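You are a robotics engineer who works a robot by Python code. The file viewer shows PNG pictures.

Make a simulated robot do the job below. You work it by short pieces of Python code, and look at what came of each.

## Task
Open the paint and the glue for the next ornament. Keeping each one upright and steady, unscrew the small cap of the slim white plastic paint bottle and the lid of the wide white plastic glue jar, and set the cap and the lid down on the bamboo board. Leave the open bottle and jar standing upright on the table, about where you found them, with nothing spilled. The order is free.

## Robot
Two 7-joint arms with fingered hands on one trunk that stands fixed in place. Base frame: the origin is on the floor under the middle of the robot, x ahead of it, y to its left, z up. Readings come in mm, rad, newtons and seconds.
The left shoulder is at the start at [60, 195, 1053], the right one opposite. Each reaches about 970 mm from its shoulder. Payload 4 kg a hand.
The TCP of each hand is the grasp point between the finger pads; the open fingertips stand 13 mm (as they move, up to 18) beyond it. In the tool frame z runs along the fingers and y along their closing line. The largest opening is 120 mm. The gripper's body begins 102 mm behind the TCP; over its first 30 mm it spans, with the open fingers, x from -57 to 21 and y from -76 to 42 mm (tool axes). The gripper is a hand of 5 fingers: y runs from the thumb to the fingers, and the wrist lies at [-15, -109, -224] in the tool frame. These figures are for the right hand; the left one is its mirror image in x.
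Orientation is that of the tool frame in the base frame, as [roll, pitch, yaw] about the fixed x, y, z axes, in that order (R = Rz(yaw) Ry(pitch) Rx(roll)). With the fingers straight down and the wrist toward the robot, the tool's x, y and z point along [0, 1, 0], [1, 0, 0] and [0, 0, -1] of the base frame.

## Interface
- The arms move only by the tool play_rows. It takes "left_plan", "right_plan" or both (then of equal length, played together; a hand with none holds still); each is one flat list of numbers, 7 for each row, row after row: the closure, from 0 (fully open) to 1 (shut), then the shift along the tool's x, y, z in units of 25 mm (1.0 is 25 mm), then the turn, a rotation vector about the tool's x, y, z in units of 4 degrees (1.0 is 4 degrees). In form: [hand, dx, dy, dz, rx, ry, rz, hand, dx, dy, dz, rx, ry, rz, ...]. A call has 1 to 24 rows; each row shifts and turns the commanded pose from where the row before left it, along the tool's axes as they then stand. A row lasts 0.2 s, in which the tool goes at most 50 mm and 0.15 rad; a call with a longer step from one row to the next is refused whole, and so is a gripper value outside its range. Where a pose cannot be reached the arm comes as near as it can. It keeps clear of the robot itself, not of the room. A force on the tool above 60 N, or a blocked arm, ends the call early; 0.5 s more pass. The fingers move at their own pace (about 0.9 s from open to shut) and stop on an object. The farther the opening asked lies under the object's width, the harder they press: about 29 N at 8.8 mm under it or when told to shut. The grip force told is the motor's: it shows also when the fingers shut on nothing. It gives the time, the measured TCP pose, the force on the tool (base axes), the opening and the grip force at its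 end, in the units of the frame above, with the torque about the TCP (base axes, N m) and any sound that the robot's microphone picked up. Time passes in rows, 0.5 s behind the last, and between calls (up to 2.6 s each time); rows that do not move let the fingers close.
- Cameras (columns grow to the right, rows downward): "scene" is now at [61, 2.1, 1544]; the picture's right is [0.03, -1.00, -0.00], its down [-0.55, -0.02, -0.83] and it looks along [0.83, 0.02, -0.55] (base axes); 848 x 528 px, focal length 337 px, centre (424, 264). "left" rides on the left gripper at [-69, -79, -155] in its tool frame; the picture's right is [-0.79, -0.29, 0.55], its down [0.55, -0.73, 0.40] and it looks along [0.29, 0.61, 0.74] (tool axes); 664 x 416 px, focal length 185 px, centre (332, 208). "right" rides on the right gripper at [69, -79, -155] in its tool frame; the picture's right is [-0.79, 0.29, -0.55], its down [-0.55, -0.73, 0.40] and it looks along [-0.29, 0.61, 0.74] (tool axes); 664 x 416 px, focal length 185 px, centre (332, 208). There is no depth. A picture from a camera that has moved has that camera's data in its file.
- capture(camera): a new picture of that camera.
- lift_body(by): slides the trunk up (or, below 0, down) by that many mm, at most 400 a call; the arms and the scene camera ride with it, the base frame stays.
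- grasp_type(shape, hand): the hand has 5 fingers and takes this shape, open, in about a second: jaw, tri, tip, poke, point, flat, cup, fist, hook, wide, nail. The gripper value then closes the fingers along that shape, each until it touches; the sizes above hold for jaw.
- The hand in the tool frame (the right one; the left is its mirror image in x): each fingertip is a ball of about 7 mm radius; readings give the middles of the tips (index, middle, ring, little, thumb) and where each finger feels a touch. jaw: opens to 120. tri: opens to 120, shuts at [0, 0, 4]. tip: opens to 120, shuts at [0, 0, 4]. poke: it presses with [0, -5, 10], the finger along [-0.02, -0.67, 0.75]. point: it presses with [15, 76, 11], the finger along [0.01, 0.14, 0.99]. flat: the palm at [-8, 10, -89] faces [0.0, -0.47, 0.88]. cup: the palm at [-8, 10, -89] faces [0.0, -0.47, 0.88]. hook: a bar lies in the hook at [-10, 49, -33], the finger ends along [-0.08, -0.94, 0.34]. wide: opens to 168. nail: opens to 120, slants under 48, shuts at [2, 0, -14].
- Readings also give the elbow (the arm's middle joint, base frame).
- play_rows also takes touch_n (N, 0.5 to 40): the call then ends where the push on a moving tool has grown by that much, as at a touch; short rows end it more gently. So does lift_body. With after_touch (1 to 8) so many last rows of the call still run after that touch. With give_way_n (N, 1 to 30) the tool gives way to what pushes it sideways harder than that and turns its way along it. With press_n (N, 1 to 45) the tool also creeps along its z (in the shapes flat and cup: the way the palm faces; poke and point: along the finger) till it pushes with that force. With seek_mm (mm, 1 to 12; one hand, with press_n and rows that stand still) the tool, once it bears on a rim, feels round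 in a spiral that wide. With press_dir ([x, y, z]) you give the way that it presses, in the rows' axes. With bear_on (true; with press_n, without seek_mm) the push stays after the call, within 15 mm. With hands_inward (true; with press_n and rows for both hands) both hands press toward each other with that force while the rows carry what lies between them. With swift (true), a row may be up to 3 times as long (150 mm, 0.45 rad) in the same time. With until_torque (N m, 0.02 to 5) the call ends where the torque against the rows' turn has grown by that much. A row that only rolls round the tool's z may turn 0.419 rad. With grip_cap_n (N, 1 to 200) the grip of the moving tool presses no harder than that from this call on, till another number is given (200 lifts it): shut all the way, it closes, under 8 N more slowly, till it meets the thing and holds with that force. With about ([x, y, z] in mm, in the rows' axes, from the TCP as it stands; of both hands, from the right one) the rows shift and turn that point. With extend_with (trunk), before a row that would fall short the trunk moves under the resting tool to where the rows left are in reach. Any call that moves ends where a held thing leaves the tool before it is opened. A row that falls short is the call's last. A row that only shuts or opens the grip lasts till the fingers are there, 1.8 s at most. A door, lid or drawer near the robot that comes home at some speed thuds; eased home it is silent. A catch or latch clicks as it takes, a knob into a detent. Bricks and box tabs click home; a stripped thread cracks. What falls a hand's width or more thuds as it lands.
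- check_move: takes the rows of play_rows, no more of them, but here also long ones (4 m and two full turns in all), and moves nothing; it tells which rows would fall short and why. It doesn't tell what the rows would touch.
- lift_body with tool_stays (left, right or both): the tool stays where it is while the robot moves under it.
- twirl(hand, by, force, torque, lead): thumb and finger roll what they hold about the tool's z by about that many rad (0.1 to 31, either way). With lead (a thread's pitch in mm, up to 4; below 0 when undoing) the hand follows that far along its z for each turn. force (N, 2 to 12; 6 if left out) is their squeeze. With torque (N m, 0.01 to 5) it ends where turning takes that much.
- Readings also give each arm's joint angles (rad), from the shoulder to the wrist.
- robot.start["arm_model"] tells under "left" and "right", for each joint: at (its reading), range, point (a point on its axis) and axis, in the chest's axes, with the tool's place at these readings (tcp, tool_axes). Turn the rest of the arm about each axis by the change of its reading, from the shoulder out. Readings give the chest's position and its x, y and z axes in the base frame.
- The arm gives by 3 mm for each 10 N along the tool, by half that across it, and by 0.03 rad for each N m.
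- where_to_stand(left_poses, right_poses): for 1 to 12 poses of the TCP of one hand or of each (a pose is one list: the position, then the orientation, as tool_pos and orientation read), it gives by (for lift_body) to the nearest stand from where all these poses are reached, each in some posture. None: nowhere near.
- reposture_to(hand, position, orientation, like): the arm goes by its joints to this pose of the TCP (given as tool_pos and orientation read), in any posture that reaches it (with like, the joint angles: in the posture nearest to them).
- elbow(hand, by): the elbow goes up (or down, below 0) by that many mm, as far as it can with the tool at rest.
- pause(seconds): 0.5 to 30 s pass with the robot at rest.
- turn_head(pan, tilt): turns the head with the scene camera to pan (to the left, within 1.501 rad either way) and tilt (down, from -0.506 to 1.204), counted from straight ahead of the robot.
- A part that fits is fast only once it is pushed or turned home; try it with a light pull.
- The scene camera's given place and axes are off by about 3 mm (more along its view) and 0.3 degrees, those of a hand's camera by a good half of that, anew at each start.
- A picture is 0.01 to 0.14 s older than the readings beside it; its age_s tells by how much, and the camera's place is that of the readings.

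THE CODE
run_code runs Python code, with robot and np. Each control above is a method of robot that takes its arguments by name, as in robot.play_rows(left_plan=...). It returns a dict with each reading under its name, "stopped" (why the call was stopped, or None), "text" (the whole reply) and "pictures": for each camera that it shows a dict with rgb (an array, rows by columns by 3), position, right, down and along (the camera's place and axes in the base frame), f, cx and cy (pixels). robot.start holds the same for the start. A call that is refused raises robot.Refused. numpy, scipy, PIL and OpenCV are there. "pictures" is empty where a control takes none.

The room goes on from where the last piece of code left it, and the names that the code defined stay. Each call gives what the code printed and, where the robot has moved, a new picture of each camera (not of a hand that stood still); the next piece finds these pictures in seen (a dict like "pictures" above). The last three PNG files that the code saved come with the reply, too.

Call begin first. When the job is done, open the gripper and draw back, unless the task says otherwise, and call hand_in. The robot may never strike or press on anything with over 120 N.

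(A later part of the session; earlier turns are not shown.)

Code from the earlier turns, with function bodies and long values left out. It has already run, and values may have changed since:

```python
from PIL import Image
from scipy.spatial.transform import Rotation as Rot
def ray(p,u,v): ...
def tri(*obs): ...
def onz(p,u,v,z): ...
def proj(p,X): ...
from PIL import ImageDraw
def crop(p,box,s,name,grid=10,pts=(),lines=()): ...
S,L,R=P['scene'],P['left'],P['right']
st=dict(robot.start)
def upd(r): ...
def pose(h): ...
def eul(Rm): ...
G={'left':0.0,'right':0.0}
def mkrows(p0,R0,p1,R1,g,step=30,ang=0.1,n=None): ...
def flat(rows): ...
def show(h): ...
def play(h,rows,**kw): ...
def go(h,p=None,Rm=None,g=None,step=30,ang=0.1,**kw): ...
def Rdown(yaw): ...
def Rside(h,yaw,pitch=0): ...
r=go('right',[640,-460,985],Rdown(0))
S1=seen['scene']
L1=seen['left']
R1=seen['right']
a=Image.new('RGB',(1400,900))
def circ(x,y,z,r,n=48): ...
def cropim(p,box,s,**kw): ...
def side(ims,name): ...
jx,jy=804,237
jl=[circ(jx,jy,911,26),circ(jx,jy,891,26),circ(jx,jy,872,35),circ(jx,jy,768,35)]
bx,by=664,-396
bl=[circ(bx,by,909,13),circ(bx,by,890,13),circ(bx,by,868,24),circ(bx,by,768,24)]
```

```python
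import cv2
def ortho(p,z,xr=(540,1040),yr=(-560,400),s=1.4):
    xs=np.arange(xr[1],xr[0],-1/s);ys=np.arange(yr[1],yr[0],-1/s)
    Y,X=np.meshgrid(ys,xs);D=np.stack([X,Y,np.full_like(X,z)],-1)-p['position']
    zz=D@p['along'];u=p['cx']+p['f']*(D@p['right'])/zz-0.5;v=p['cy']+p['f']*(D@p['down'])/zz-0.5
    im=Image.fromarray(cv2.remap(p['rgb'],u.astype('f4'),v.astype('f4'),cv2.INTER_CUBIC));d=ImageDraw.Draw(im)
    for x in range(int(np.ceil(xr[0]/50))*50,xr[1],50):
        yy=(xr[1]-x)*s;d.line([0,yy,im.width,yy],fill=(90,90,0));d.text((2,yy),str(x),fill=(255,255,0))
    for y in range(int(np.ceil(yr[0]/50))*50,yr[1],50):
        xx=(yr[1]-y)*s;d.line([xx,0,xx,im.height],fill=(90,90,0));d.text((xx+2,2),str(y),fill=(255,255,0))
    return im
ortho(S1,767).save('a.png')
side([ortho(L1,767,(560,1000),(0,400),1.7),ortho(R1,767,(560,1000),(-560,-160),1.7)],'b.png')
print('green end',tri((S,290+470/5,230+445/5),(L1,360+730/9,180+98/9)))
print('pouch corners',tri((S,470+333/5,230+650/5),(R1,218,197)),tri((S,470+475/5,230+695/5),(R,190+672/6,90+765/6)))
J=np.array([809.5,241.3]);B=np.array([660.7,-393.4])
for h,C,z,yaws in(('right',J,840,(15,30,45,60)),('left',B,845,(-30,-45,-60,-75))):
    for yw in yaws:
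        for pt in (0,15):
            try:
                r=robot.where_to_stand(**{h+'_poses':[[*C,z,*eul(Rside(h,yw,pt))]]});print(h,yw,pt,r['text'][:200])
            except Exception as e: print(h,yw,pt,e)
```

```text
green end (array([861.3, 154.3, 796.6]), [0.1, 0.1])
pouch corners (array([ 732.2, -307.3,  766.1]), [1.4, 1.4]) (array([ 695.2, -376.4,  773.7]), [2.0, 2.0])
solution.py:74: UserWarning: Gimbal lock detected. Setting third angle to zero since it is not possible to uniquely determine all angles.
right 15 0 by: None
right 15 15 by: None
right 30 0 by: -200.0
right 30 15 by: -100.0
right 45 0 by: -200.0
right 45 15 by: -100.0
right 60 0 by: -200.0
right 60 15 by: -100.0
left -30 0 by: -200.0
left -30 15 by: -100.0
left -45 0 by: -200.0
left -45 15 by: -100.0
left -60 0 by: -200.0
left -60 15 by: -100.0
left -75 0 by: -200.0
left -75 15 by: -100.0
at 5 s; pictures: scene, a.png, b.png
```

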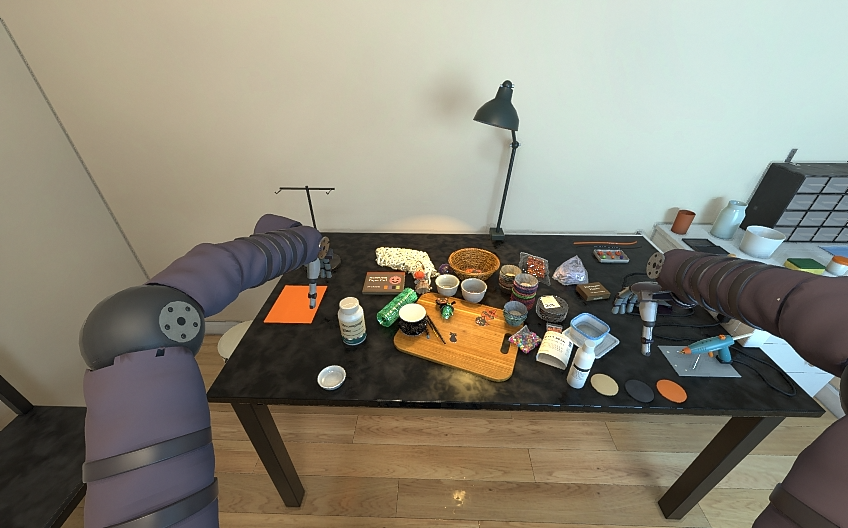

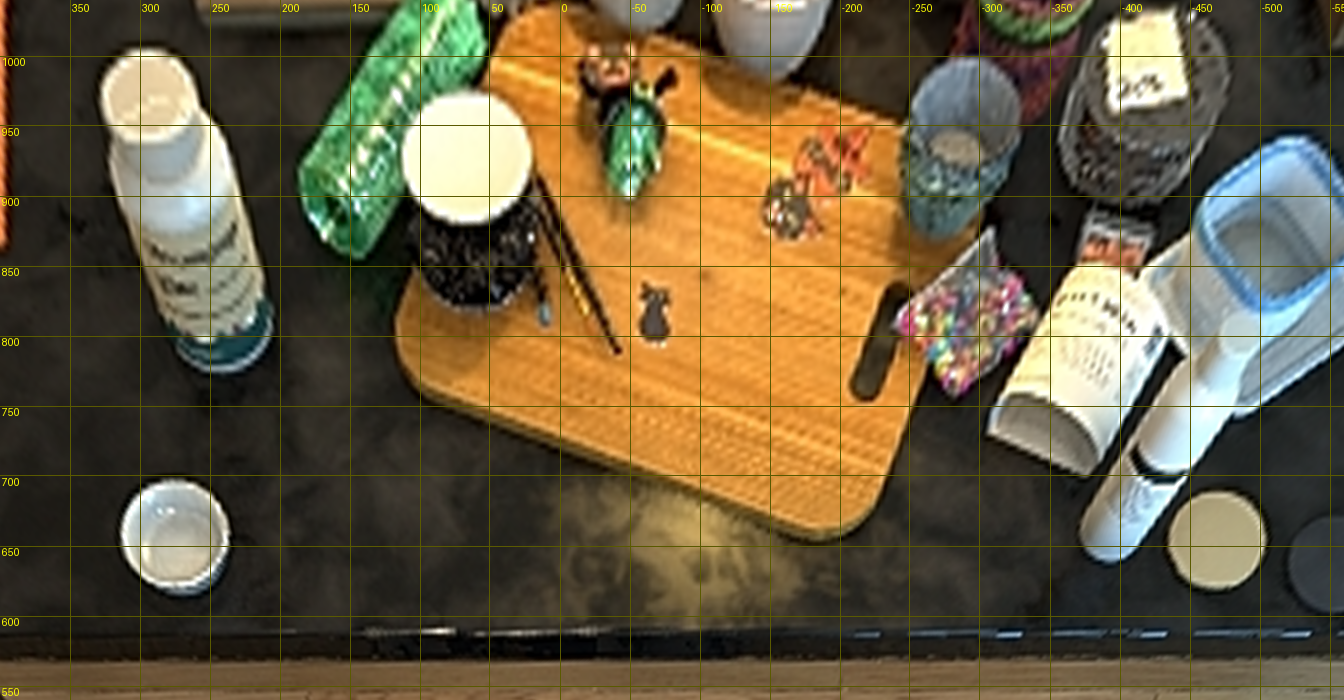

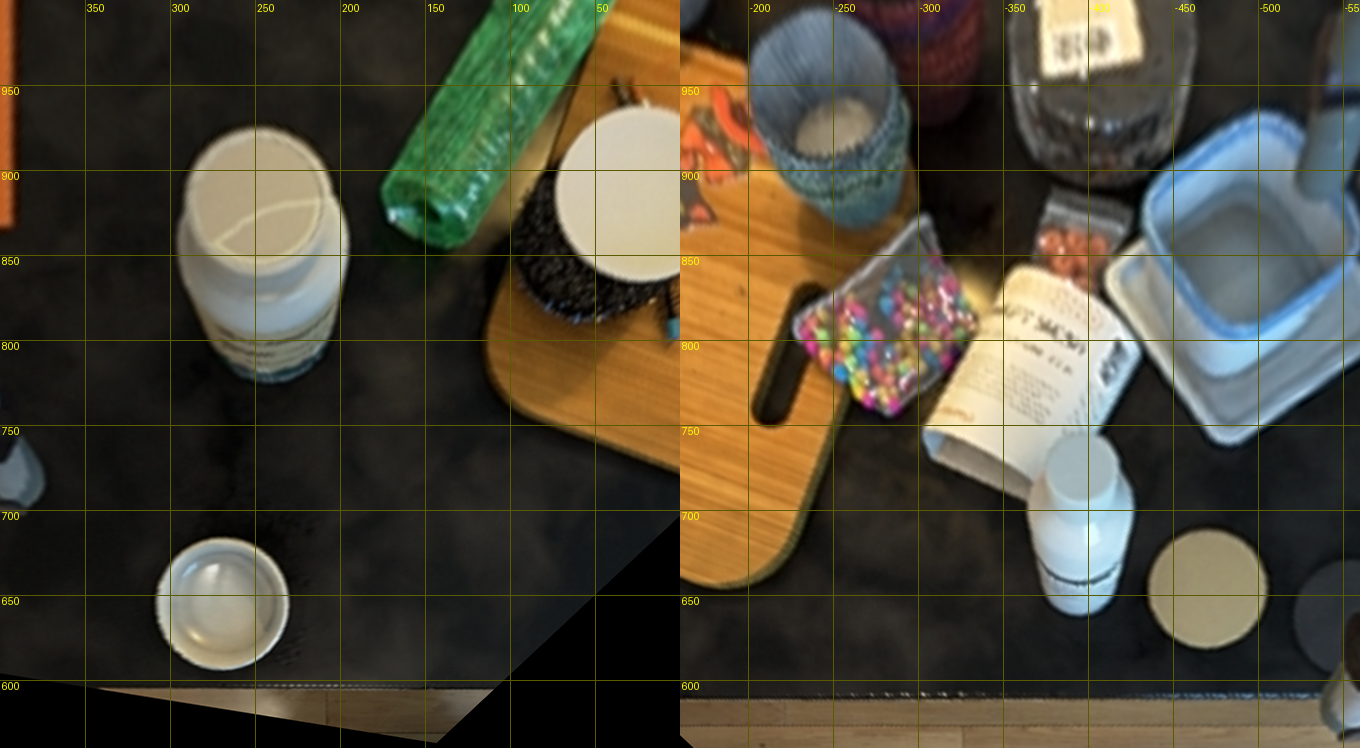

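```python
import warnings;warnings.filterwarnings('ignore')
from scipy.optimize import least_squares
AM=robot.start['arm_model']
def fk(h,q,cz=None):
    m=AM[h];T=np.eye(3);t=np.zeros(3);pts=[]
    for i in range(7):
        p=np.array(m['point'][i]);a=np.array(m['axis'][i]);a=a/np.linalg.norm(a)
        pts.append(T@p+t)
        Ri=Rot.from_rotvec(a*(q[i]-m['at'][i])).as_matrix()
        t=T@(p-Ri@p)+t;T=T@Ri
    c=np.array(st['chest position'],float)
    if cz is not None:c[2]=cz
    return T@np.array(m['tcp'])+t+c,T@np.array(m['tool_axes']).T,np.array(pts)+c
for h in('left','right'):
    p,Rm,pts=fk(h,st[h+'_joint angles']);print(p,pose(h)[0],pts[3],st[h+'_elbow'],np.abs(Rm-pose(h)[1]).max())
def ik(h,p,Rm,q0,cz=None,w=0.5):
    lo,hi=np.array(AM[h]['range']).T
    def f(q):
        a,b,_=fk(h,q,cz);return np.r_[a-p,300*Rot.from_matrix(b@Rm.T).as_rotvec(),w*(q-q0)]
    s=least_squares(f,np.clip(q0,lo+.031,hi-.031),bounds=(lo+.03,hi-.03))
    return s.x,np.linalg.norm(s.fun[:6])
np.set_printoptions(precision=2,suppress=True,linewidth=200)
for dz in(-50,-100,-150):
    cz=1053.5+dz;print('trunk',dz)
    for h,C,z,yaws in(('right',J,842,(30,40,50)),('left',B,845,(-40,-50,-60))):
        for yw in yaws:
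            for pt in(10,20):
                q,e=ik(h,np.r_[C,z],Rside(h,yw,pt),np.array(st[h+'_joint angles']),cz)
                print(' hold',h,yw,pt,round(e,1),q,fk(h,q,cz)[2][3],fk(h,q,cz)[2][5])
    for h,C,z in(('left',J,898),('right',B,906)):
        ok=[]
        for yw in range(-120,121,15):
            q,e=ik(h,np.r_[C,z],Rdown(yw),np.array(st[h+'_joint angles']),cz)
            if e<1.5:ok.append(yw)
        print(' top',h,ok)
```

```text
[767.73618869 301.50276432 988.80368297] [769.2 301.7 985.6] [ 302.98347493  293.64256616 1292.47225639] [299.2, 295.1, 1290.6] 0.0037455640411039907
[ 638.55169123 -461.07822684  988.57322328] [ 639.8 -459.4  985.4] [ 207.56544861 -358.42729347 1332.3100079 ] [205.2, -358.4, 1333.8] 0.004628288617253067
trunk -50
 hold right 30 10 0.0 [-0.36  1.59  0.71  0.83  0.48 -1.18  0.17] [ 381.45  -44.4  1020.35] [562.16 223.9  866.09]
 hold right 30 20 0.0 [-0.38  1.55  0.71  0.79  0.69 -1.13 -0.06] [ 380.38  -45.01 1037.66] [568.72 227.7  904.45]
 hold right 40 10 0.0 [-0.28  1.51  0.66  1.    0.41 -1.04  0.24] [ 394.8   -80.65 1038.82] [568.94 181.21 866.09]
 hold right 40 20 0.0 [-0.32  1.45  0.62  0.94  0.68 -0.96 -0.  ] [ 390.49  -77.06 1060.75] [574.74 186.09 904.44]
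 hold right 50 10 0.0 [-0.2   1.45  0.66  1.09  0.29 -0.88  0.29] [ 403.57 -113.69 1046.47] [583.02 140.35 866.09]
 hold right 50 20 0.0 [-0.27  1.38  0.56  1.03  0.62 -0.77  0.05] [ 395.7  -102.21 1075.42] [587.89 146.16 904.44]
 hold left -40 10 0.0 [-0.62  1.61  0.68  0.94  0.57 -1.31  0.24] [ 334.15  -30.13 1038.58] [ 420.16 -333.34  869.08]
 hold left -40 20 0.0 [-0.62  1.56  0.69  0.9   0.75 -1.26  0.02] [ 333.85  -27.08 1055.98] [ 425.96 -338.2   907.42]
 hold left -50 10 0.0 [-0.56  1.52  0.59  1.1   0.53 -1.16  0.33] [ 349.53   -4.02 1063.62] [ 434.24 -292.49  869.07]
 hold left -50 20 0.0 [-0.59  1.46  0.57  1.06  0.76 -1.07  0.1 ] [ 344.84   -3.3  1084.71] [ 439.11 -298.28  907.42]
 hold left -60 10 0.0 [-0.5   1.45  0.54  1.21  0.42 -1.    0.41] [ 361.57   20.72 1079.05] [ 455.2  -254.7   869.07]
 hold left -60 20 0.0 [-0.57  1.38  0.47  1.16  0.7  -0.88  0.19] [ 349.54   14.41 1106.34] [ 458.99 -261.24  907.41]
 top left [-45, -30, -15, 0, 15, 30, 45, 60, 75]
 top right [-120, -105, -90, -75, -60, -45, -30, -15, 0, 15, 30, 45, 60, 75, 90, 105]
trunk -100
 hold right 30 10 0.0 [-0.38  1.49  0.69  0.88  0.57 -1.19  0.13] [ 381.08  -51.62 1005.27] [562.16 223.91 866.1 ]
 hold right 30 20 0.0 [-0.39  1.46  0.7   0.82  0.77 -1.14 -0.11] [ 378.61  -51.68 1018.94] [568.72 227.7  904.45]
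 hold right 40 10 0.0 [-0.3   1.4   0.64  1.03  0.51 -1.03  0.2 ] [ 390.92  -86.1  1024.68] [568.94 181.22 866.09]
 hold right 40 20 0.0 [-0.33  1.36  0.61  0.97  0.77 -0.96 -0.07] [ 385.7   -83.3  1042.21] [574.74 186.1  904.45]
 hold right 50 10 0.0 [-0.23  1.35  0.63  1.13  0.41 -0.86  0.26] [ 397.64 -117.09 1033.76] [583.02 140.35 866.09]
 hold right 50 20 0.0 [-0.29  1.29  0.55  1.05  0.74 -0.75 -0.03] [ 388.56 -107.25 1057.61] [587.89 146.17 904.44]
 hold left -40 10 0.0 [-0.63  1.51  0.66  0.98  0.65 -1.3   0.2 ] [ 332.58  -23.54 1024.25] [ 420.16 -333.34  869.08]
 hold left -40 20 0.0 [-0.64  1.47  0.68  0.93  0.83 -1.26 -0.03] [ 331.65  -19.96 1037.52] [ 425.96 -338.2   907.42]
 hold left -50 10 0.0 [-0.59  1.41  0.57  1.14  0.62 -1.14  0.29] [ 343.72    2.17 1050.25] [ 434.24 -292.48  869.07]
 hold left -50 20 0.0 [-0.6   1.37  0.57  1.08  0.84 -1.06  0.04] [ 339.63    4.92 1066.21] [ 439.11 -298.28  907.42]
 hold left -60 10 0.0 [-0.54  1.34  0.51  1.24  0.52 -0.96  0.38] [ 352.12   25.36 1067.04] [ 455.2  -254.69  869.07]
 hold left -60 20 0.0 [-0.59  1.28  0.46  1.18  0.81 -0.85  0.11] [ 341.34   22.71 1088.24] [ 458.99 -261.24  907.42]
 top left [-45, -30, -15, 0, 15, 30, 45, 60]
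 top right [-120, -105, -90, -75, -60, -45, -30, -15, 0, 15, 30, 45, 60, 75, 90]
trunk -150
 hold right 30 10 0.0 [-0.4   1.4   0.68  0.9   0.65 -1.18  0.08] [377.12 -57.32 986.18] [562.16 223.91 866.1 ]
 hold right 30 20 0.0 [-0.41  1.38  0.7   0.82  0.84 -1.15 -0.18] [374.29 -56.84 995.6 ] [568.72 227.71 904.46]
 hold right 40 10 0.0 [-0.33  1.31  0.62  1.05  0.61 -1.01  0.14] [ 383.94  -90.68 1006.58] [568.94 181.22 866.09]
 hold right 40 20 0.0 [-0.35  1.28  0.62  0.97  0.86 -0.95 -0.15] [ 379.29  -89.09 1018.73] [574.74 186.1  904.45]
 hold right 50 10 0.0 [-0.26  1.25  0.6   1.13  0.53 -0.82  0.2 ] [ 388.4  -119.43 1017.34] [583.02 140.36 866.09]
 hold right 50 20 0.0 [-0.31  1.21  0.55  1.05  0.86 -0.73 -0.13] [ 380.44 -112.94 1034.2 ] [587.89 146.18 904.45]
 hold left -40 10 0.0 [-0.65  1.42  0.65  1.    0.73 -1.29  0.14] [ 328.16  -16.52 1005.48] [ 420.16 -333.34  869.08]
 hold left -40 20 0.0 [-0.65  1.4   0.69  0.93  0.89 -1.26 -0.1 ] [ 327.49  -12.93 1014.22] [ 425.96 -338.2   907.42]
 hold left -50 10 0.0 [-0.61  1.32  0.56  1.15  0.71 -1.11  0.23] [ 335.83    9.56 1032.12] [ 434.24 -292.48  869.08]
 hold left -50 20 0.0 [-0.61  1.29  0.58  1.08  0.92 -1.05 -0.04] [ 333.74   13.95 1042.39] [ 439.11 -298.27  907.42]
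 hold left -60 10 0.0 [-0.58  1.24  0.49  1.25  0.63 -0.92  0.33] [ 340.47   31.36 1050.24] [ 455.2  -254.69  869.07]
 hold left -60 20 0.0 [-0.6   1.2   0.47  1.17  0.91 -0.82  0.01] [ 333.77   33.07 1064.08] [ 458.99 -261.24  907.42]
 top left [-30, -15, 0, 15, 30, 45, 60]
 top right [-120, -105, -90, -75, -60, -45, -30, -15, 0, 15, 30, 45, 60, 75]
at 5 s; pictures: none, as the robot has not moved
```

```python
go('right',[560,-540,1040],Rdown(0))
go('left',[600,200,1040],Rdown(0))
r=upd(robot.lift_body(by=-100,tool_stays='both'));print(r['stopped'],st['chest position']);show('left');show('right')
RH=Rside('left',-50,10)
pre=np.r_[B,842]-120*RH[:,2]
print(pre)
p0,R0=pose('left')
mid=np.array([580,-60,1000.])
rows=mkrows(p0,R0,mid,RH,0,40,0.13);print(len(rows))
rows2=mkrows(mid,RH,pre+[0,0,60],RH,0,45)
print(len(rows2))
print(robot.check_move(left_plan=flat(rows+rows2))['text'])
```

```text
right pos [ 559.6 -539.8 1040.3] rpy [3.133, -0.001, 1.574] F [-0.4, 1.0, -0.5] T [0.0, -0.03, 0.0] w 119.7 gf 0.0 q [0.646, 0.201, 0.215, 1.52, -0.03, 0.693, -0.557] elb [148.7, -367.3, 1350.5]
left pos [ 596.3  197.8 1041.9] rpy [-3.14, 0.0, 1.57] F [0.0, -0.6, -0.5] T [0.04, -0.02, 0.02] w 119.9 gf 0.1 q [-0.37, 0.157, -0.162, 2.046, -0.89, 0.501, 0.803] elb [149.6, 284.4, 1382.0]
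None [1.2, -1.4, 956.1]
left pos [ 597.9  197.6 1041.8] rpy [-3.14, 0.0, 1.57] F [0.1, -0.2, -0.3] T [0.0, -0.01, -0.01] w 119.9 gf 0.2 q [-0.372, 0.105, -0.056, 1.817, -0.688, 0.77, 0.592] elb [131.8, 288.1, 1288.5]
right pos [ 558.9 -540.7 1041.9] rpy [3.135, -0.001, 1.572] F [0.1, 0.1, 0.3] T [-0.03, 0.01, 0.01] w 119.7 gf 0.0 q [0.614, 0.171, 0.26, 1.311, -0.093, 0.935, -0.468] elb [142.6, -357.3, 1258.5]
[ 584.74 -302.87  862.84]
12
6
every row is in reach
left fingertips at the last pose, as now bent (base frame): [[641.0, -264.0, 927.0], [639.0, -262.0, 911.0], [635.0, -255.0, 895.0], [623.0, -239.0, 883.0], [536.0, -347.0, 922.0]]
at 11 s; pictures: scene, right, left
```

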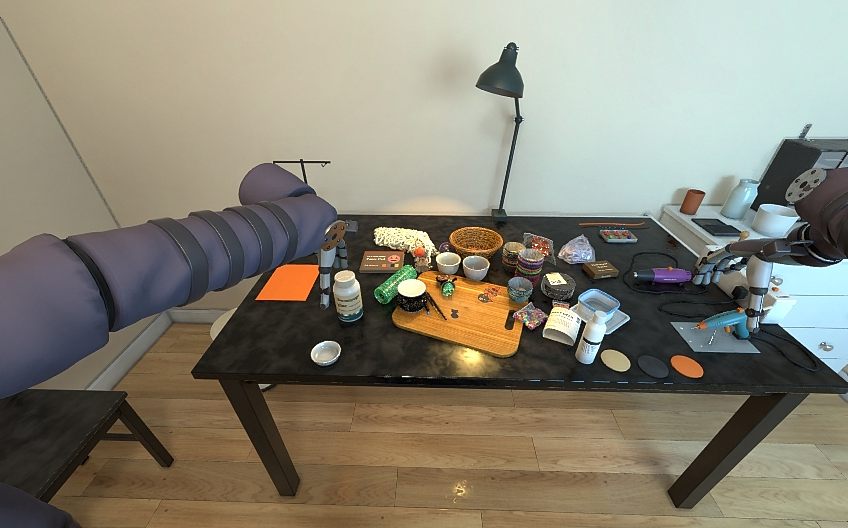

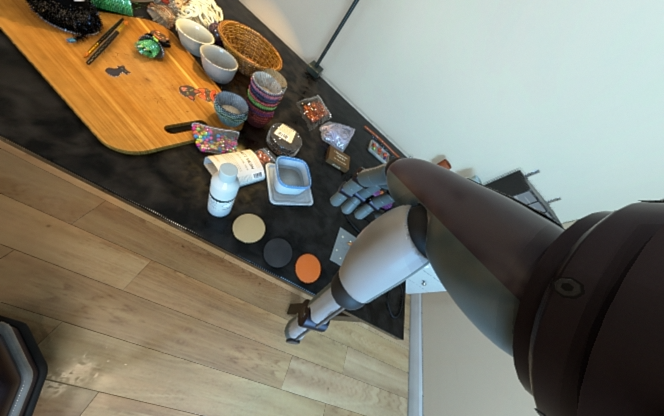

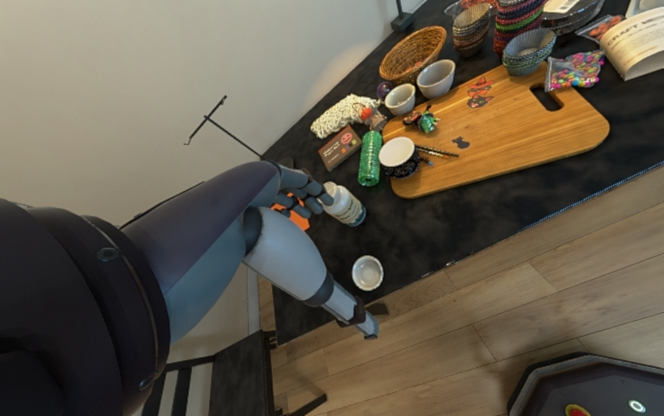

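```python
S2=seen['scene'];R2=seen['right'];L2=seen['left']
play('left',rows+rows2);show('left')
go('left',pre+[0,0,15],RH,g=0.28,step=15)
print(st['left_fingertips'])
upd(robot.turn_head(pan=-0.45,tilt=0.8))
```

```text
left pos [ 587.  -304.5  920.7] rpy [3.108, 1.397, 2.24] F [-0.8, -0.3, 0.5] T [-0.02, -0.02, 0.0] w 119.9 gf 0.1 q [-1.419, 1.121, -0.6, 1.635, 1.197, -0.696, 0.935] elb [131.0, -66.2, 1183.1]
left pos [ 583.9 -301.   878.6] rpy [-3.092, 1.398, 2.318] F [0.0, 0.9, -1.0] T [0.0, 0.03, 0.03] w 84.1 gf 0.0 q [-1.403, 1.197, -0.574, 1.644, 1.155, -0.733, 1.045] elb [139.3, -82.4, 1160.6]
[[-5.8, 46.5, 4.9], [9.9, 49.4, 4.2], [26.8, 51.2, 0.3], [43.2, 53.8, -14.7], [0.2, -42.3, 5.5]]
at 19 s; pictures: scene, left
```

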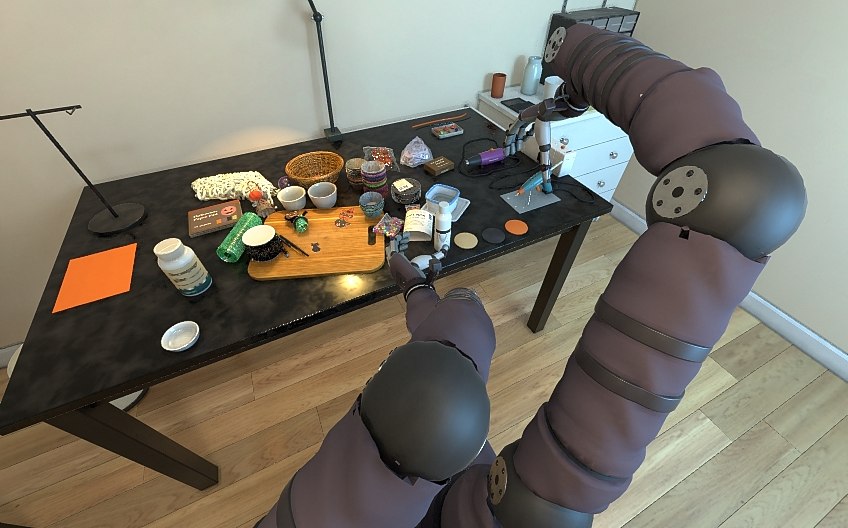

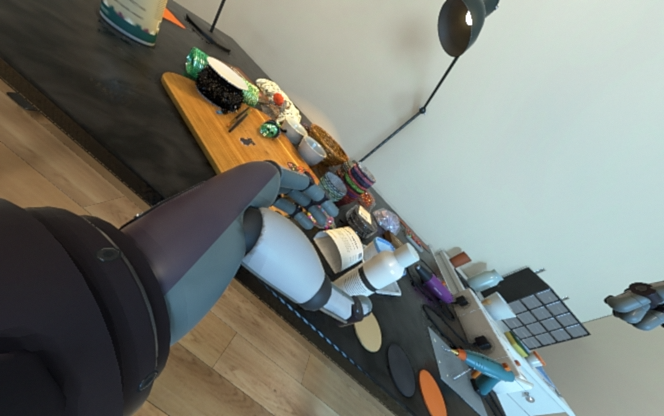

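```python
L3=seen['left'];S3=seen['scene']
bx,by=B
bl=[circ(bx,by,914,13),circ(bx,by,892,13),circ(bx,by,868,23.5),circ(bx,by,765,23.5)]
side([cropim(L3,(320,225,430,315),8,lines=bl),cropim(S3,(420,190,470,280),8,lines=bl)],'a.png')
crop(L3,(320,225,430,315),10,'b.png')
```

```text
at 19 s; pictures: _t.png, a.png, b.png
```

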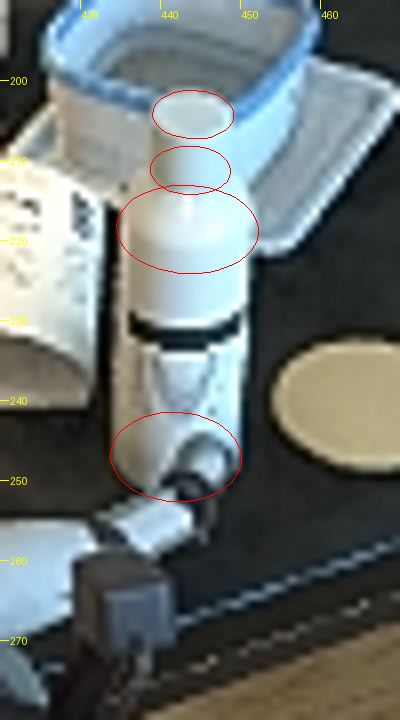

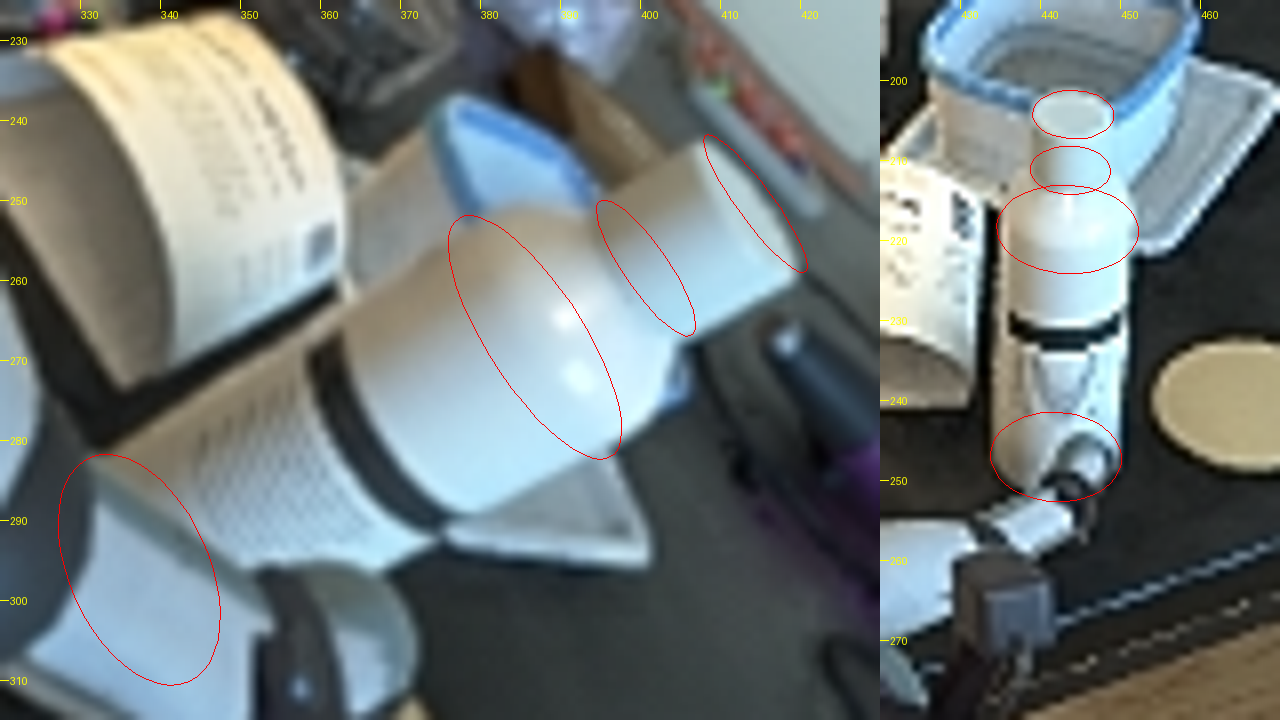

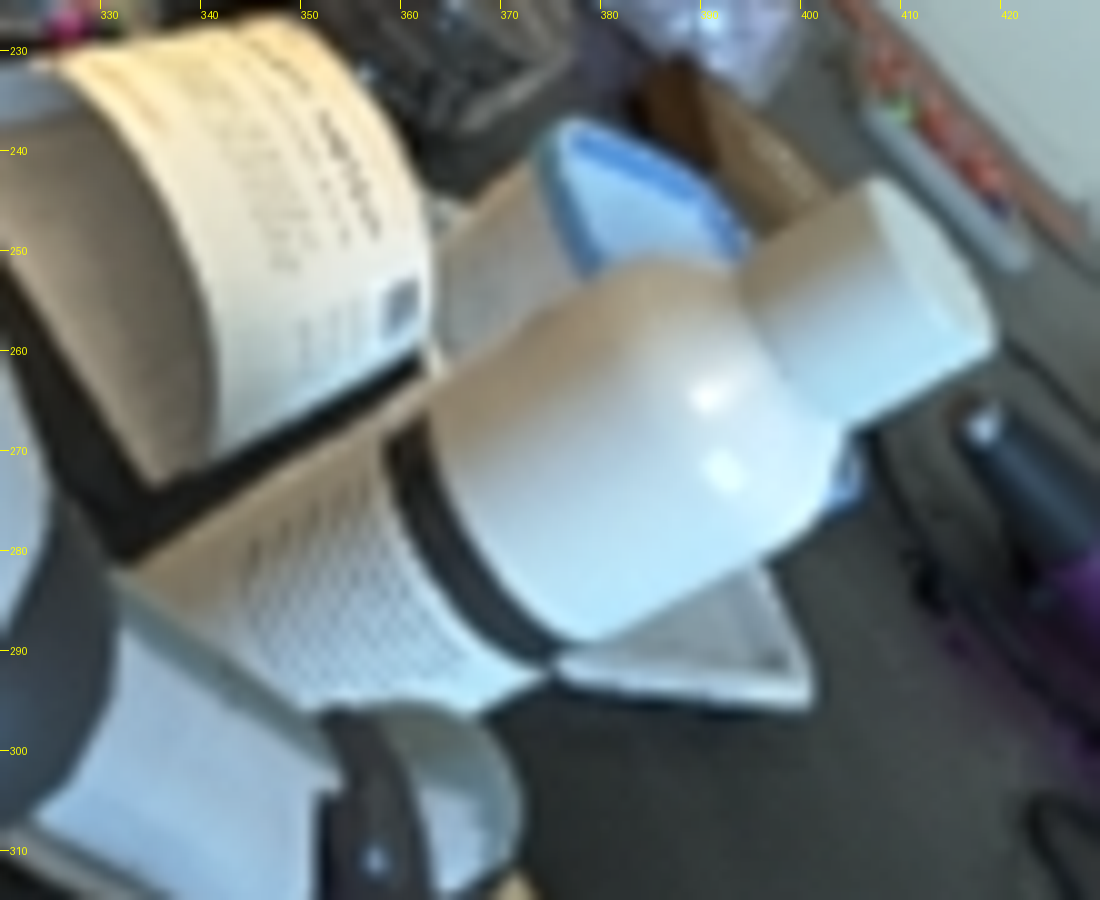

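```python
fw=np.array([np.cos(np.radians(-50)),np.sin(np.radians(-50)),0])
tgt=np.r_[B,843]+4*fw
go('left',tgt-60*fw+[0,0,6],RH,step=12)
r=go('left',tgt,RH,step=8,touch_n=3)
print(tgt,r['text'])
```

```text
left pos [ 623.9 -352.9  848.7] rpy [3.134, 1.4, 2.258] F [-0.3, -0.1, -0.4] T [0.02, 0.0, 0.0] w 84.8 gf 0.1 q [-1.292, 1.349, -0.538, 1.356, 1.244, -0.705, 0.901] elb [178.2, -103.0, 1110.7]
left pos [ 664.5 -395.2  844.5] rpy [-3.134, 1.392, 2.275] F [-0.5, -0.7, 0.5] T [0.0, 0.04, 0.0] w 84.8 gf 0.1 q [-1.171, 1.447, -0.496, 1.045, 1.395, -0.656, 0.635] elb [213.7, -98.2, 1074.2]
[ 663.27 -396.46  843.  ] t: 23.7
left_tool_pos: [664.5, -395.2, 844.5]
left_orientation: [-3.134, 1.392, 2.275]
left_ft_force: [-0.5, -0.7, 0.5]
left_wrist_torque: [0.0, 0.04, 0.0]
left_grip_width: 84.8
left_grip_force: 0.1
left_shape: jaw
left_fingertips: [[-5.0, 49.9, 5.1], [10.5, 50.0, 4.8], [26.8, 51.2, 0.3], [43.2, 53.8, -14.7], [0.5, -50.3, 3.1]]
left_joint angles: [-1.171, 1.447, -0.496, 1.045, 1.395, -0.656, 0.635]
left_elbow: [213.7, -98.2, 1074.2]
right_tool_pos: [557.9, -541.0, 1040.5]
right_orientation: [3.135, -0.003, 1.572]
right_ft_force: [0.3, 0.4, 0.4]
right_wrist_torque: [-0.03, -0.01, 0.01]
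right_grip_width: 119.7
right_grip_force: 0.2
right_shape: jaw
right_fingertips: [[5.9, 66.7, 4.4], [-11.2, 66.5, 5.6], [-27.4, 67.8, -0.2], [-43.2, 69.3, -18.1], [0.4, -66.5, 1.6]]
right_joint angles: [0.611, 0.169, 0.262, 1.309, -0.096, 0.939, -0.463]
right_elbow: [145.5, -353.4, 1256.0]
left joints allow a turn about the tool's z of: [0.698, -3.491]
trunk travel left (down, up): [-375.0, 215.0]
chest position: [0.8, -3.8, 953.0]
chest axes: [[1.0, 0.0, -0.0017], [0.0, 1.0, 0.0023], [0.0017, -0.0023, 1.0]]
head pan, tilt: [-0.452, 0.798]
at 24 s; pictures: scene, left
```

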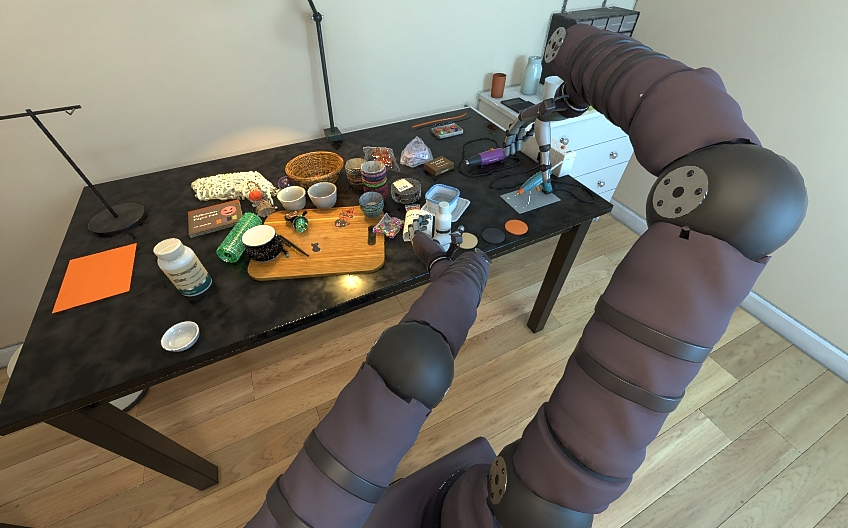

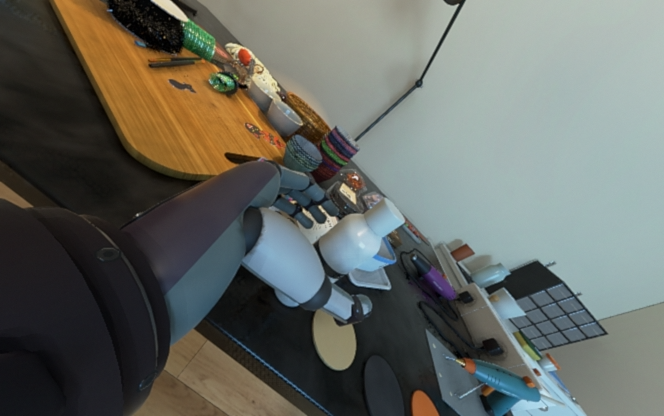

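```python
L4=seen['left']
bl=[circ(bx,by,913,13),circ(bx,by,890,13),circ(bx,by,868,22.5),circ(bx,by,765,22.5)]
p,Rm=pose('left')
tips=[p+Rm@np.array(t) for t in st['left_fingertips']]
print(np.array(tips), Rm.T@(np.r_[B,843]-p))
crop(L4,(260,170,420,330),7,'a.png',lines=bl,pts=tips)
```

```text
[[ 706.57 -367.71  848.45]
 [ 704.67 -365.31  833.25]
 [ 700.87 -358.94  818.  ]
 [ 691.51 -343.72  804.53]
 [ 627.82 -429.75  843.52]] [ 2.16 -1.76 -3.49]
at 24 s; pictures: a.png
```

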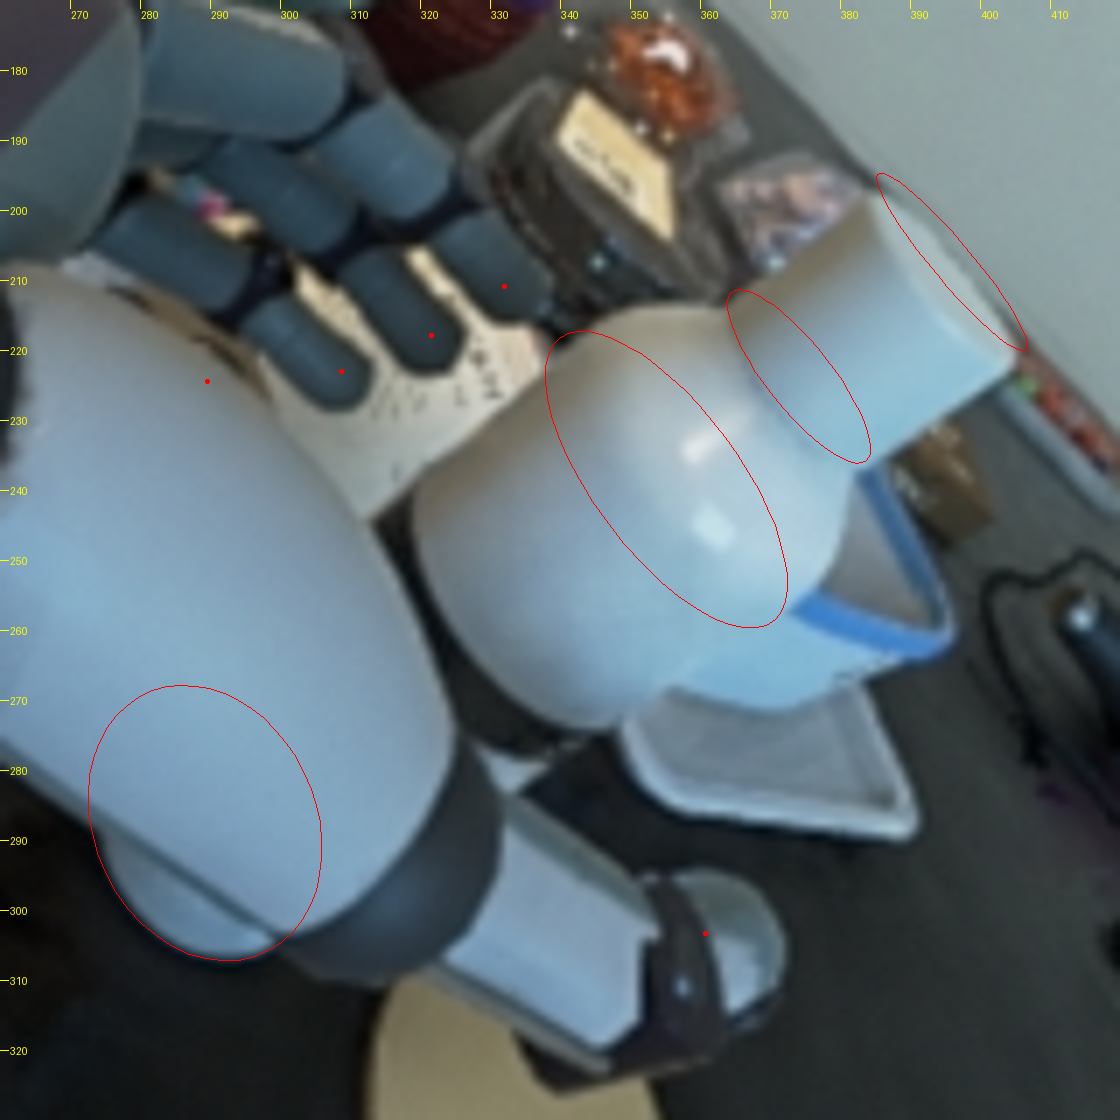

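```python
play('left',[[0.28,0.04,-0.06,0,0,0,0],[0.45,0,0,0,0,0,0]]);show('left')
r=play('left',[[1,0,0,0,0,0,0]]*3,grip_cap_n=4);show('left')
print(r['text'])
```

```text
left pos [ 662.  -394.8  843.1] rpy [-3.134, 1.392, 2.275] F [0.4, 0.4, 0.3] T [0.0, 0.01, 0.0] w 65.8 gf 0.0 q [-1.171, 1.449, -0.494, 1.044, 1.395, -0.658, 0.634] elb [213.9, -98.9, 1072.9]
left pos [ 661.9 -394.9  843.1] rpy [3.136, 1.391, 2.26] F [-0.5, -0.3, 0.9] T [0.03, -0.02, 0.0] w 36.8 gf 4.0 q [-1.171, 1.449, -0.494, 1.044, 1.395, -0.658, 0.634] elb [213.9, -98.9, 1072.9]
t: 26.8
left_tool_pos: [661.9, -394.9, 843.1]
left_orientation: [3.136, 1.391, 2.26]
left_ft_force: [-0.5, -0.3, 0.9]
left_mean force: [-0.03, -0.01, 0.04]
left_wrist_torque: [0.03, -0.02, 0.0]
left_grip_width: 36.8
left_grip_force: 4.0
left_shape: jaw
left_fingertips: [[-6.0, 21.9, 4.8], [11.5, 24.2, 3.7], [28.1, 23.4, 0.6], [41.8, 20.6, -15.2], [0.7, -31.8, 4.5]]
left_touch: [[-6.3, 16.6, 3.4], [11.0, 18.0, 3.9], [27.0, 16.6, 0.5], -, [0.2, -24.8, 3.4]]
left_joint angles: [-1.171, 1.449, -0.494, 1.044, 1.395, -0.658, 0.634]
left_elbow: [213.9, -98.9, 1072.9]
right_tool_pos: [557.8, -541.0, 1040.6]
right_orientation: [3.135, -0.003, 1.572]
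right_ft_force: [0.2, 0.3, 0.8]
right_mean force: [0.08, 0.12, 0.04]
right_wrist_torque: [-0.04, 0.01, -0.04]
right_grip_width: 119.7
right_grip_force: 0.0
right_shape: jaw
right_fingertips: [[5.9, 66.7, 4.4], [-11.2, 66.5, 5.6], [-27.4, 67.8, -0.2], [-43.2, 69.3, -18.1], [0.4, -66.5, 1.6]]
right_joint angles: [0.611, 0.169, 0.262, 1.309, -0.096, 0.939, -0.463]
right_elbow: [142.4, -353.9, 1257.1]
left joints allow a turn about the tool's z of: [0.698, -3.491]
trunk travel left (down, up): [-375.0, 215.0]
chest position: [0.8, -3.8, 953.0]
chest axes: [[1.0, 0.0, -0.0016], [0.0, 1.0, 0.0023], [0.0016, -0.0023, 1.0]]
head pan, tilt: [-0.452, 0.798]
at 27 s; pictures: scene, left
```

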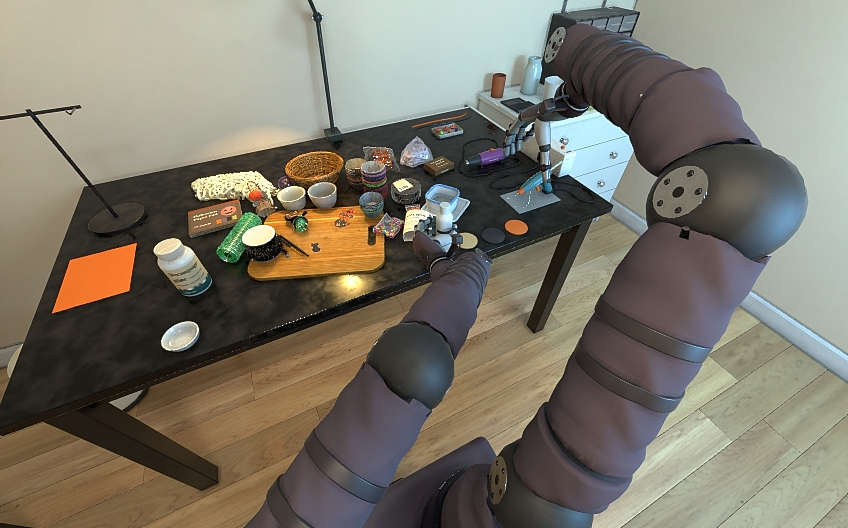

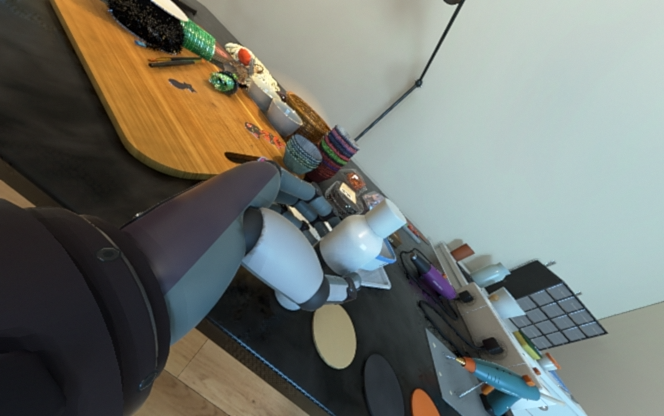

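```python
def touch(h): print(h,'tips',st.get(h+'_fingertips'),'touch',st.get(h+'_touch'),'meanF',st.get(h+'_mean force'))
def upd(r):
    for k in [k for k in st if k.endswith('_touch') or k.endswith('mean force')]: del st[k]
    for k,v in r.items():
        if k!='pictures': st[k]=v
    return r
r=play('left',[[1,0,0,0,0,0,0]]*3,grip_cap_n=10);show('left');touch('left')
r=play('left',[[1,0,0,0,0,0,0]]*3,grip_cap_n=20);show('left');touch('left')
r=upd(robot.grasp_type(shape='tip',hand='right'));touch('right')
play('right',[[0.55,0,0,0,0,0,0]]*2);show('right');touch('right')
L5=robot.capture(camera='left')['pictures']['left']
crop(L5,(260,170,420,330),7,'a.png',lines=bl)
```

```text
left pos [ 662.1 -394.8  843.3] rpy [-3.131, 1.391, 2.278] F [0.3, 0.2, 0.8] T [0.02, -0.03, -0.02] w 33.8 gf 10.2 q [-1.171, 1.449, -0.494, 1.044, 1.395, -0.658, 0.634] elb [213.9, -98.9, 1072.9]
left tips [[-6.0, 21.9, 4.8], [10.5, 23.1, 5.2], [27.5, 23.0, -0.6], [41.7, 18.4, -15.1], [0.3, -28.9, 3.9]] touch [[-5.2, 17.2, 2.6], [11.0, 18.5, 3.5], [28.0, 17.2, 0.9], None, [0.8, -24.2, 3.6]] meanF [0.28, -0.17, 0.16]
left pos [ 662.1 -394.7  843.1] rpy [3.14, 1.39, 2.263] F [0.5, 0.2, 0.1] T [0.04, 0.01, 0.0] w 33.2 gf 20.1 q [-1.171, 1.449, -0.494, 1.044, 1.395, -0.658, 0.632] elb [213.9, -98.9, 1072.9]
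left tips [[-6.3, 20.8, 5.5], [11.6, 23.4, 3.8], [27.4, 21.8, 0.0], [42.3, 18.3, -14.7], [0.3, -28.9, 3.9]] touch [[-6.4, 16.7, 2.9], [11.2, 18.5, 3.5], [26.7, 17.2, 0.1], None, [-0.1, -23.9, 3.4]] meanF [0.14, -0.06, 0.57]
right tips [[1.0, 66.9, 4.9], [-9.1, -6.4, -50.4], [-24.6, -10.8, -61.6], [-37.6, -11.6, -68.0], [0.2, -66.7, 1.0]] touch None meanF None
right pos [ 556.8 -540.4 1041.9] rpy [3.135, -0.003, 1.572] F [0.7, -0.7, 0.2] T [-0.01, -0.01, 0.01] w 54.8 gf 0.1 q [0.611, 0.164, 0.262, 1.312, -0.096, 0.941, -0.463] elb [142.2, -352.8, 1256.6]
right tips [[0.8, 33.8, 4.5], [-8.0, -6.8, -55.9], [-24.0, -9.0, -66.0], [-37.5, -11.3, -73.2], [-0.2, -34.9, 4.4]] touch None meanF [-0.25, -0.01, -0.05]
at 32 s; pictures: scene, right, left, a.png
```

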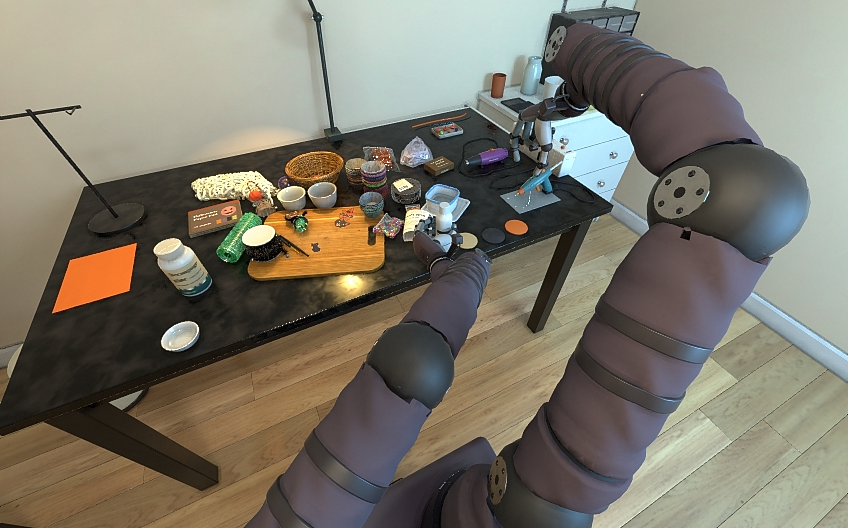

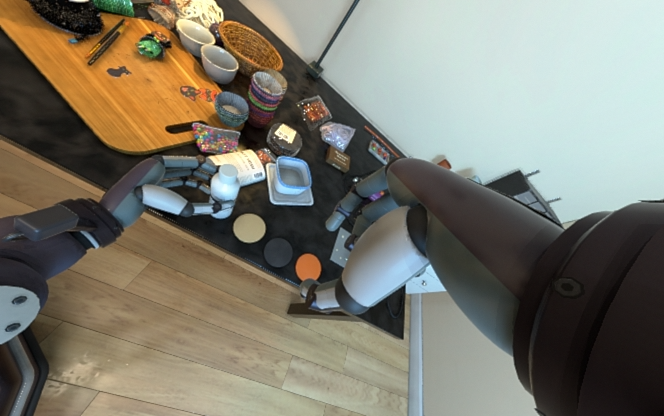

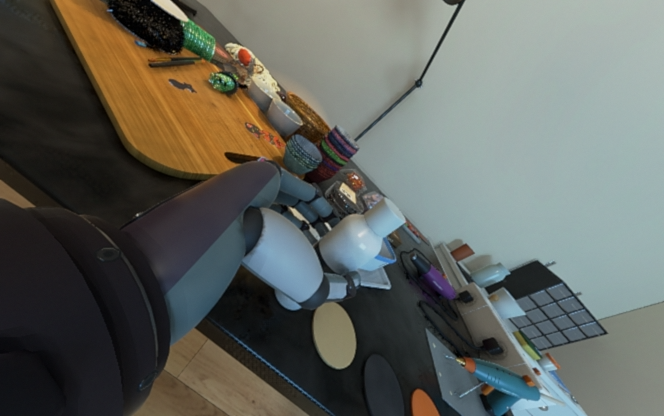

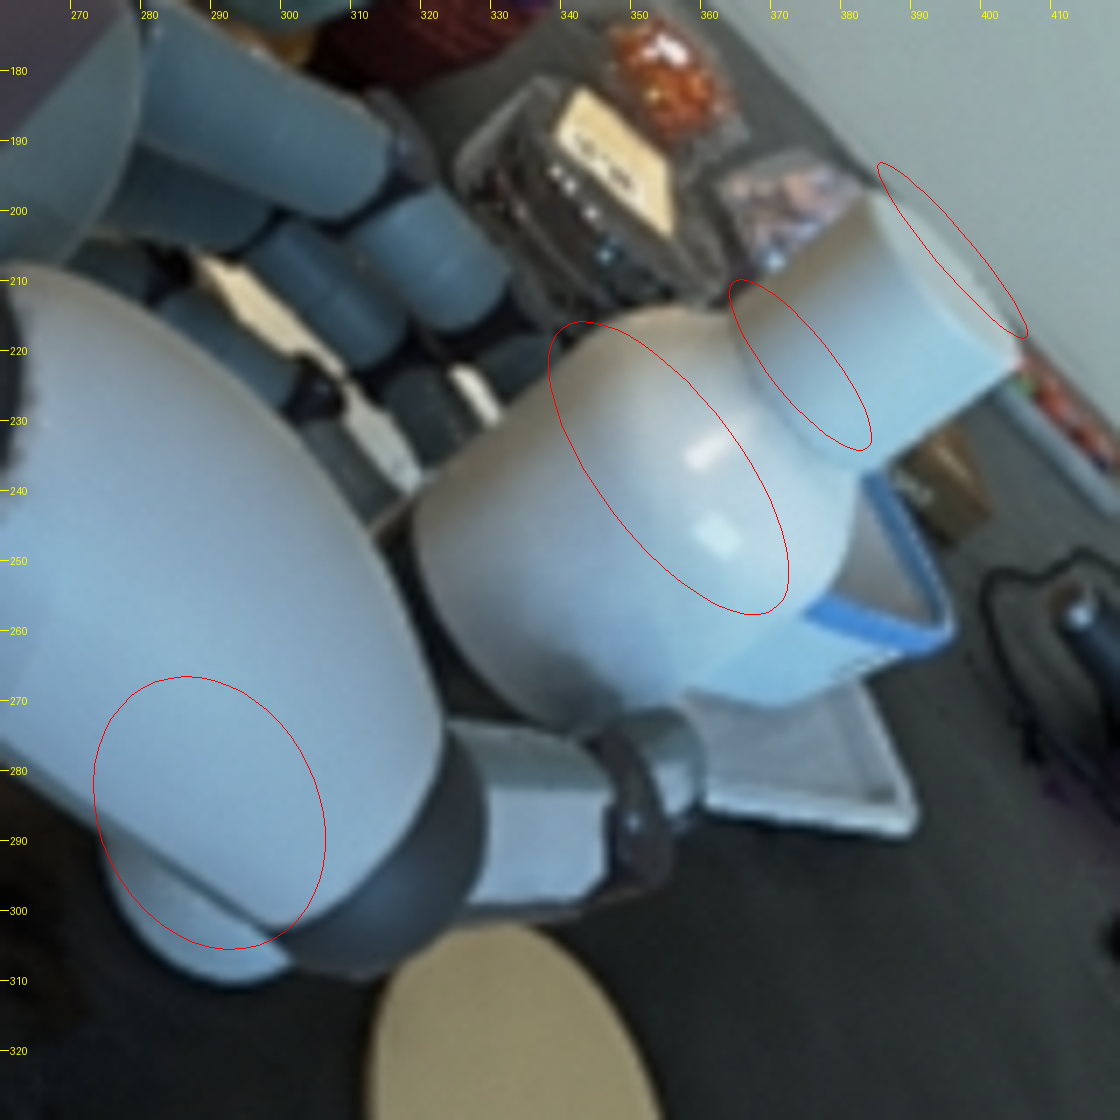

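```python
B2=np.array([659,-395.])
go('right',np.r_[B2,1000],Rdown(-20),step=30)
go('right',np.r_[B2,945],Rdown(-20),step=15)
R6=robot.capture(camera='right')['pictures']['right'];L6=robot.capture(camera='left')['pictures']['left']
def bmodel(c): return [circ(*c,912,13),circ(*c,889,13),circ(*c,868,22.5),circ(*c,765,22.5)]
def tipsw(h):
    p,Rm=pose(h);return np.array([p+Rm@np.array(t) for t in st[h+'_fingertips']])
side([cropim(R6,(240,190,360,320),6,lines=bmodel(B2),pts=tipsw('right')),cropim(L6,(350,130,470,260),6,lines=bmodel(B2),pts=tipsw('right'))],'a.png')
```

```text
right pos [ 659.8 -394.7  999.4] rpy [-3.141, 0.002, 1.219] F [0.1, 0.3, 0.2] T [-0.01, 0.01, 0.02] w 54.8 gf 0.1 q [0.173, 0.269, 0.155, 1.576, -0.792, 0.75, 0.644] elb [186.7, -321.8, 1254.6]
right pos [ 658.1 -395.5  944.2] rpy [-3.141, 0.002, 1.219] F [0.4, -0.5, -0.9] T [-0.02, 0.01, 0.01] w 54.8 gf 0.1 q [0.175, 0.288, 0.093, 1.698, -0.878, 0.607, 0.745] elb [195.0, -324.8, 1251.1]
at 35 s; pictures: scene, right, _t.png, a.png
```

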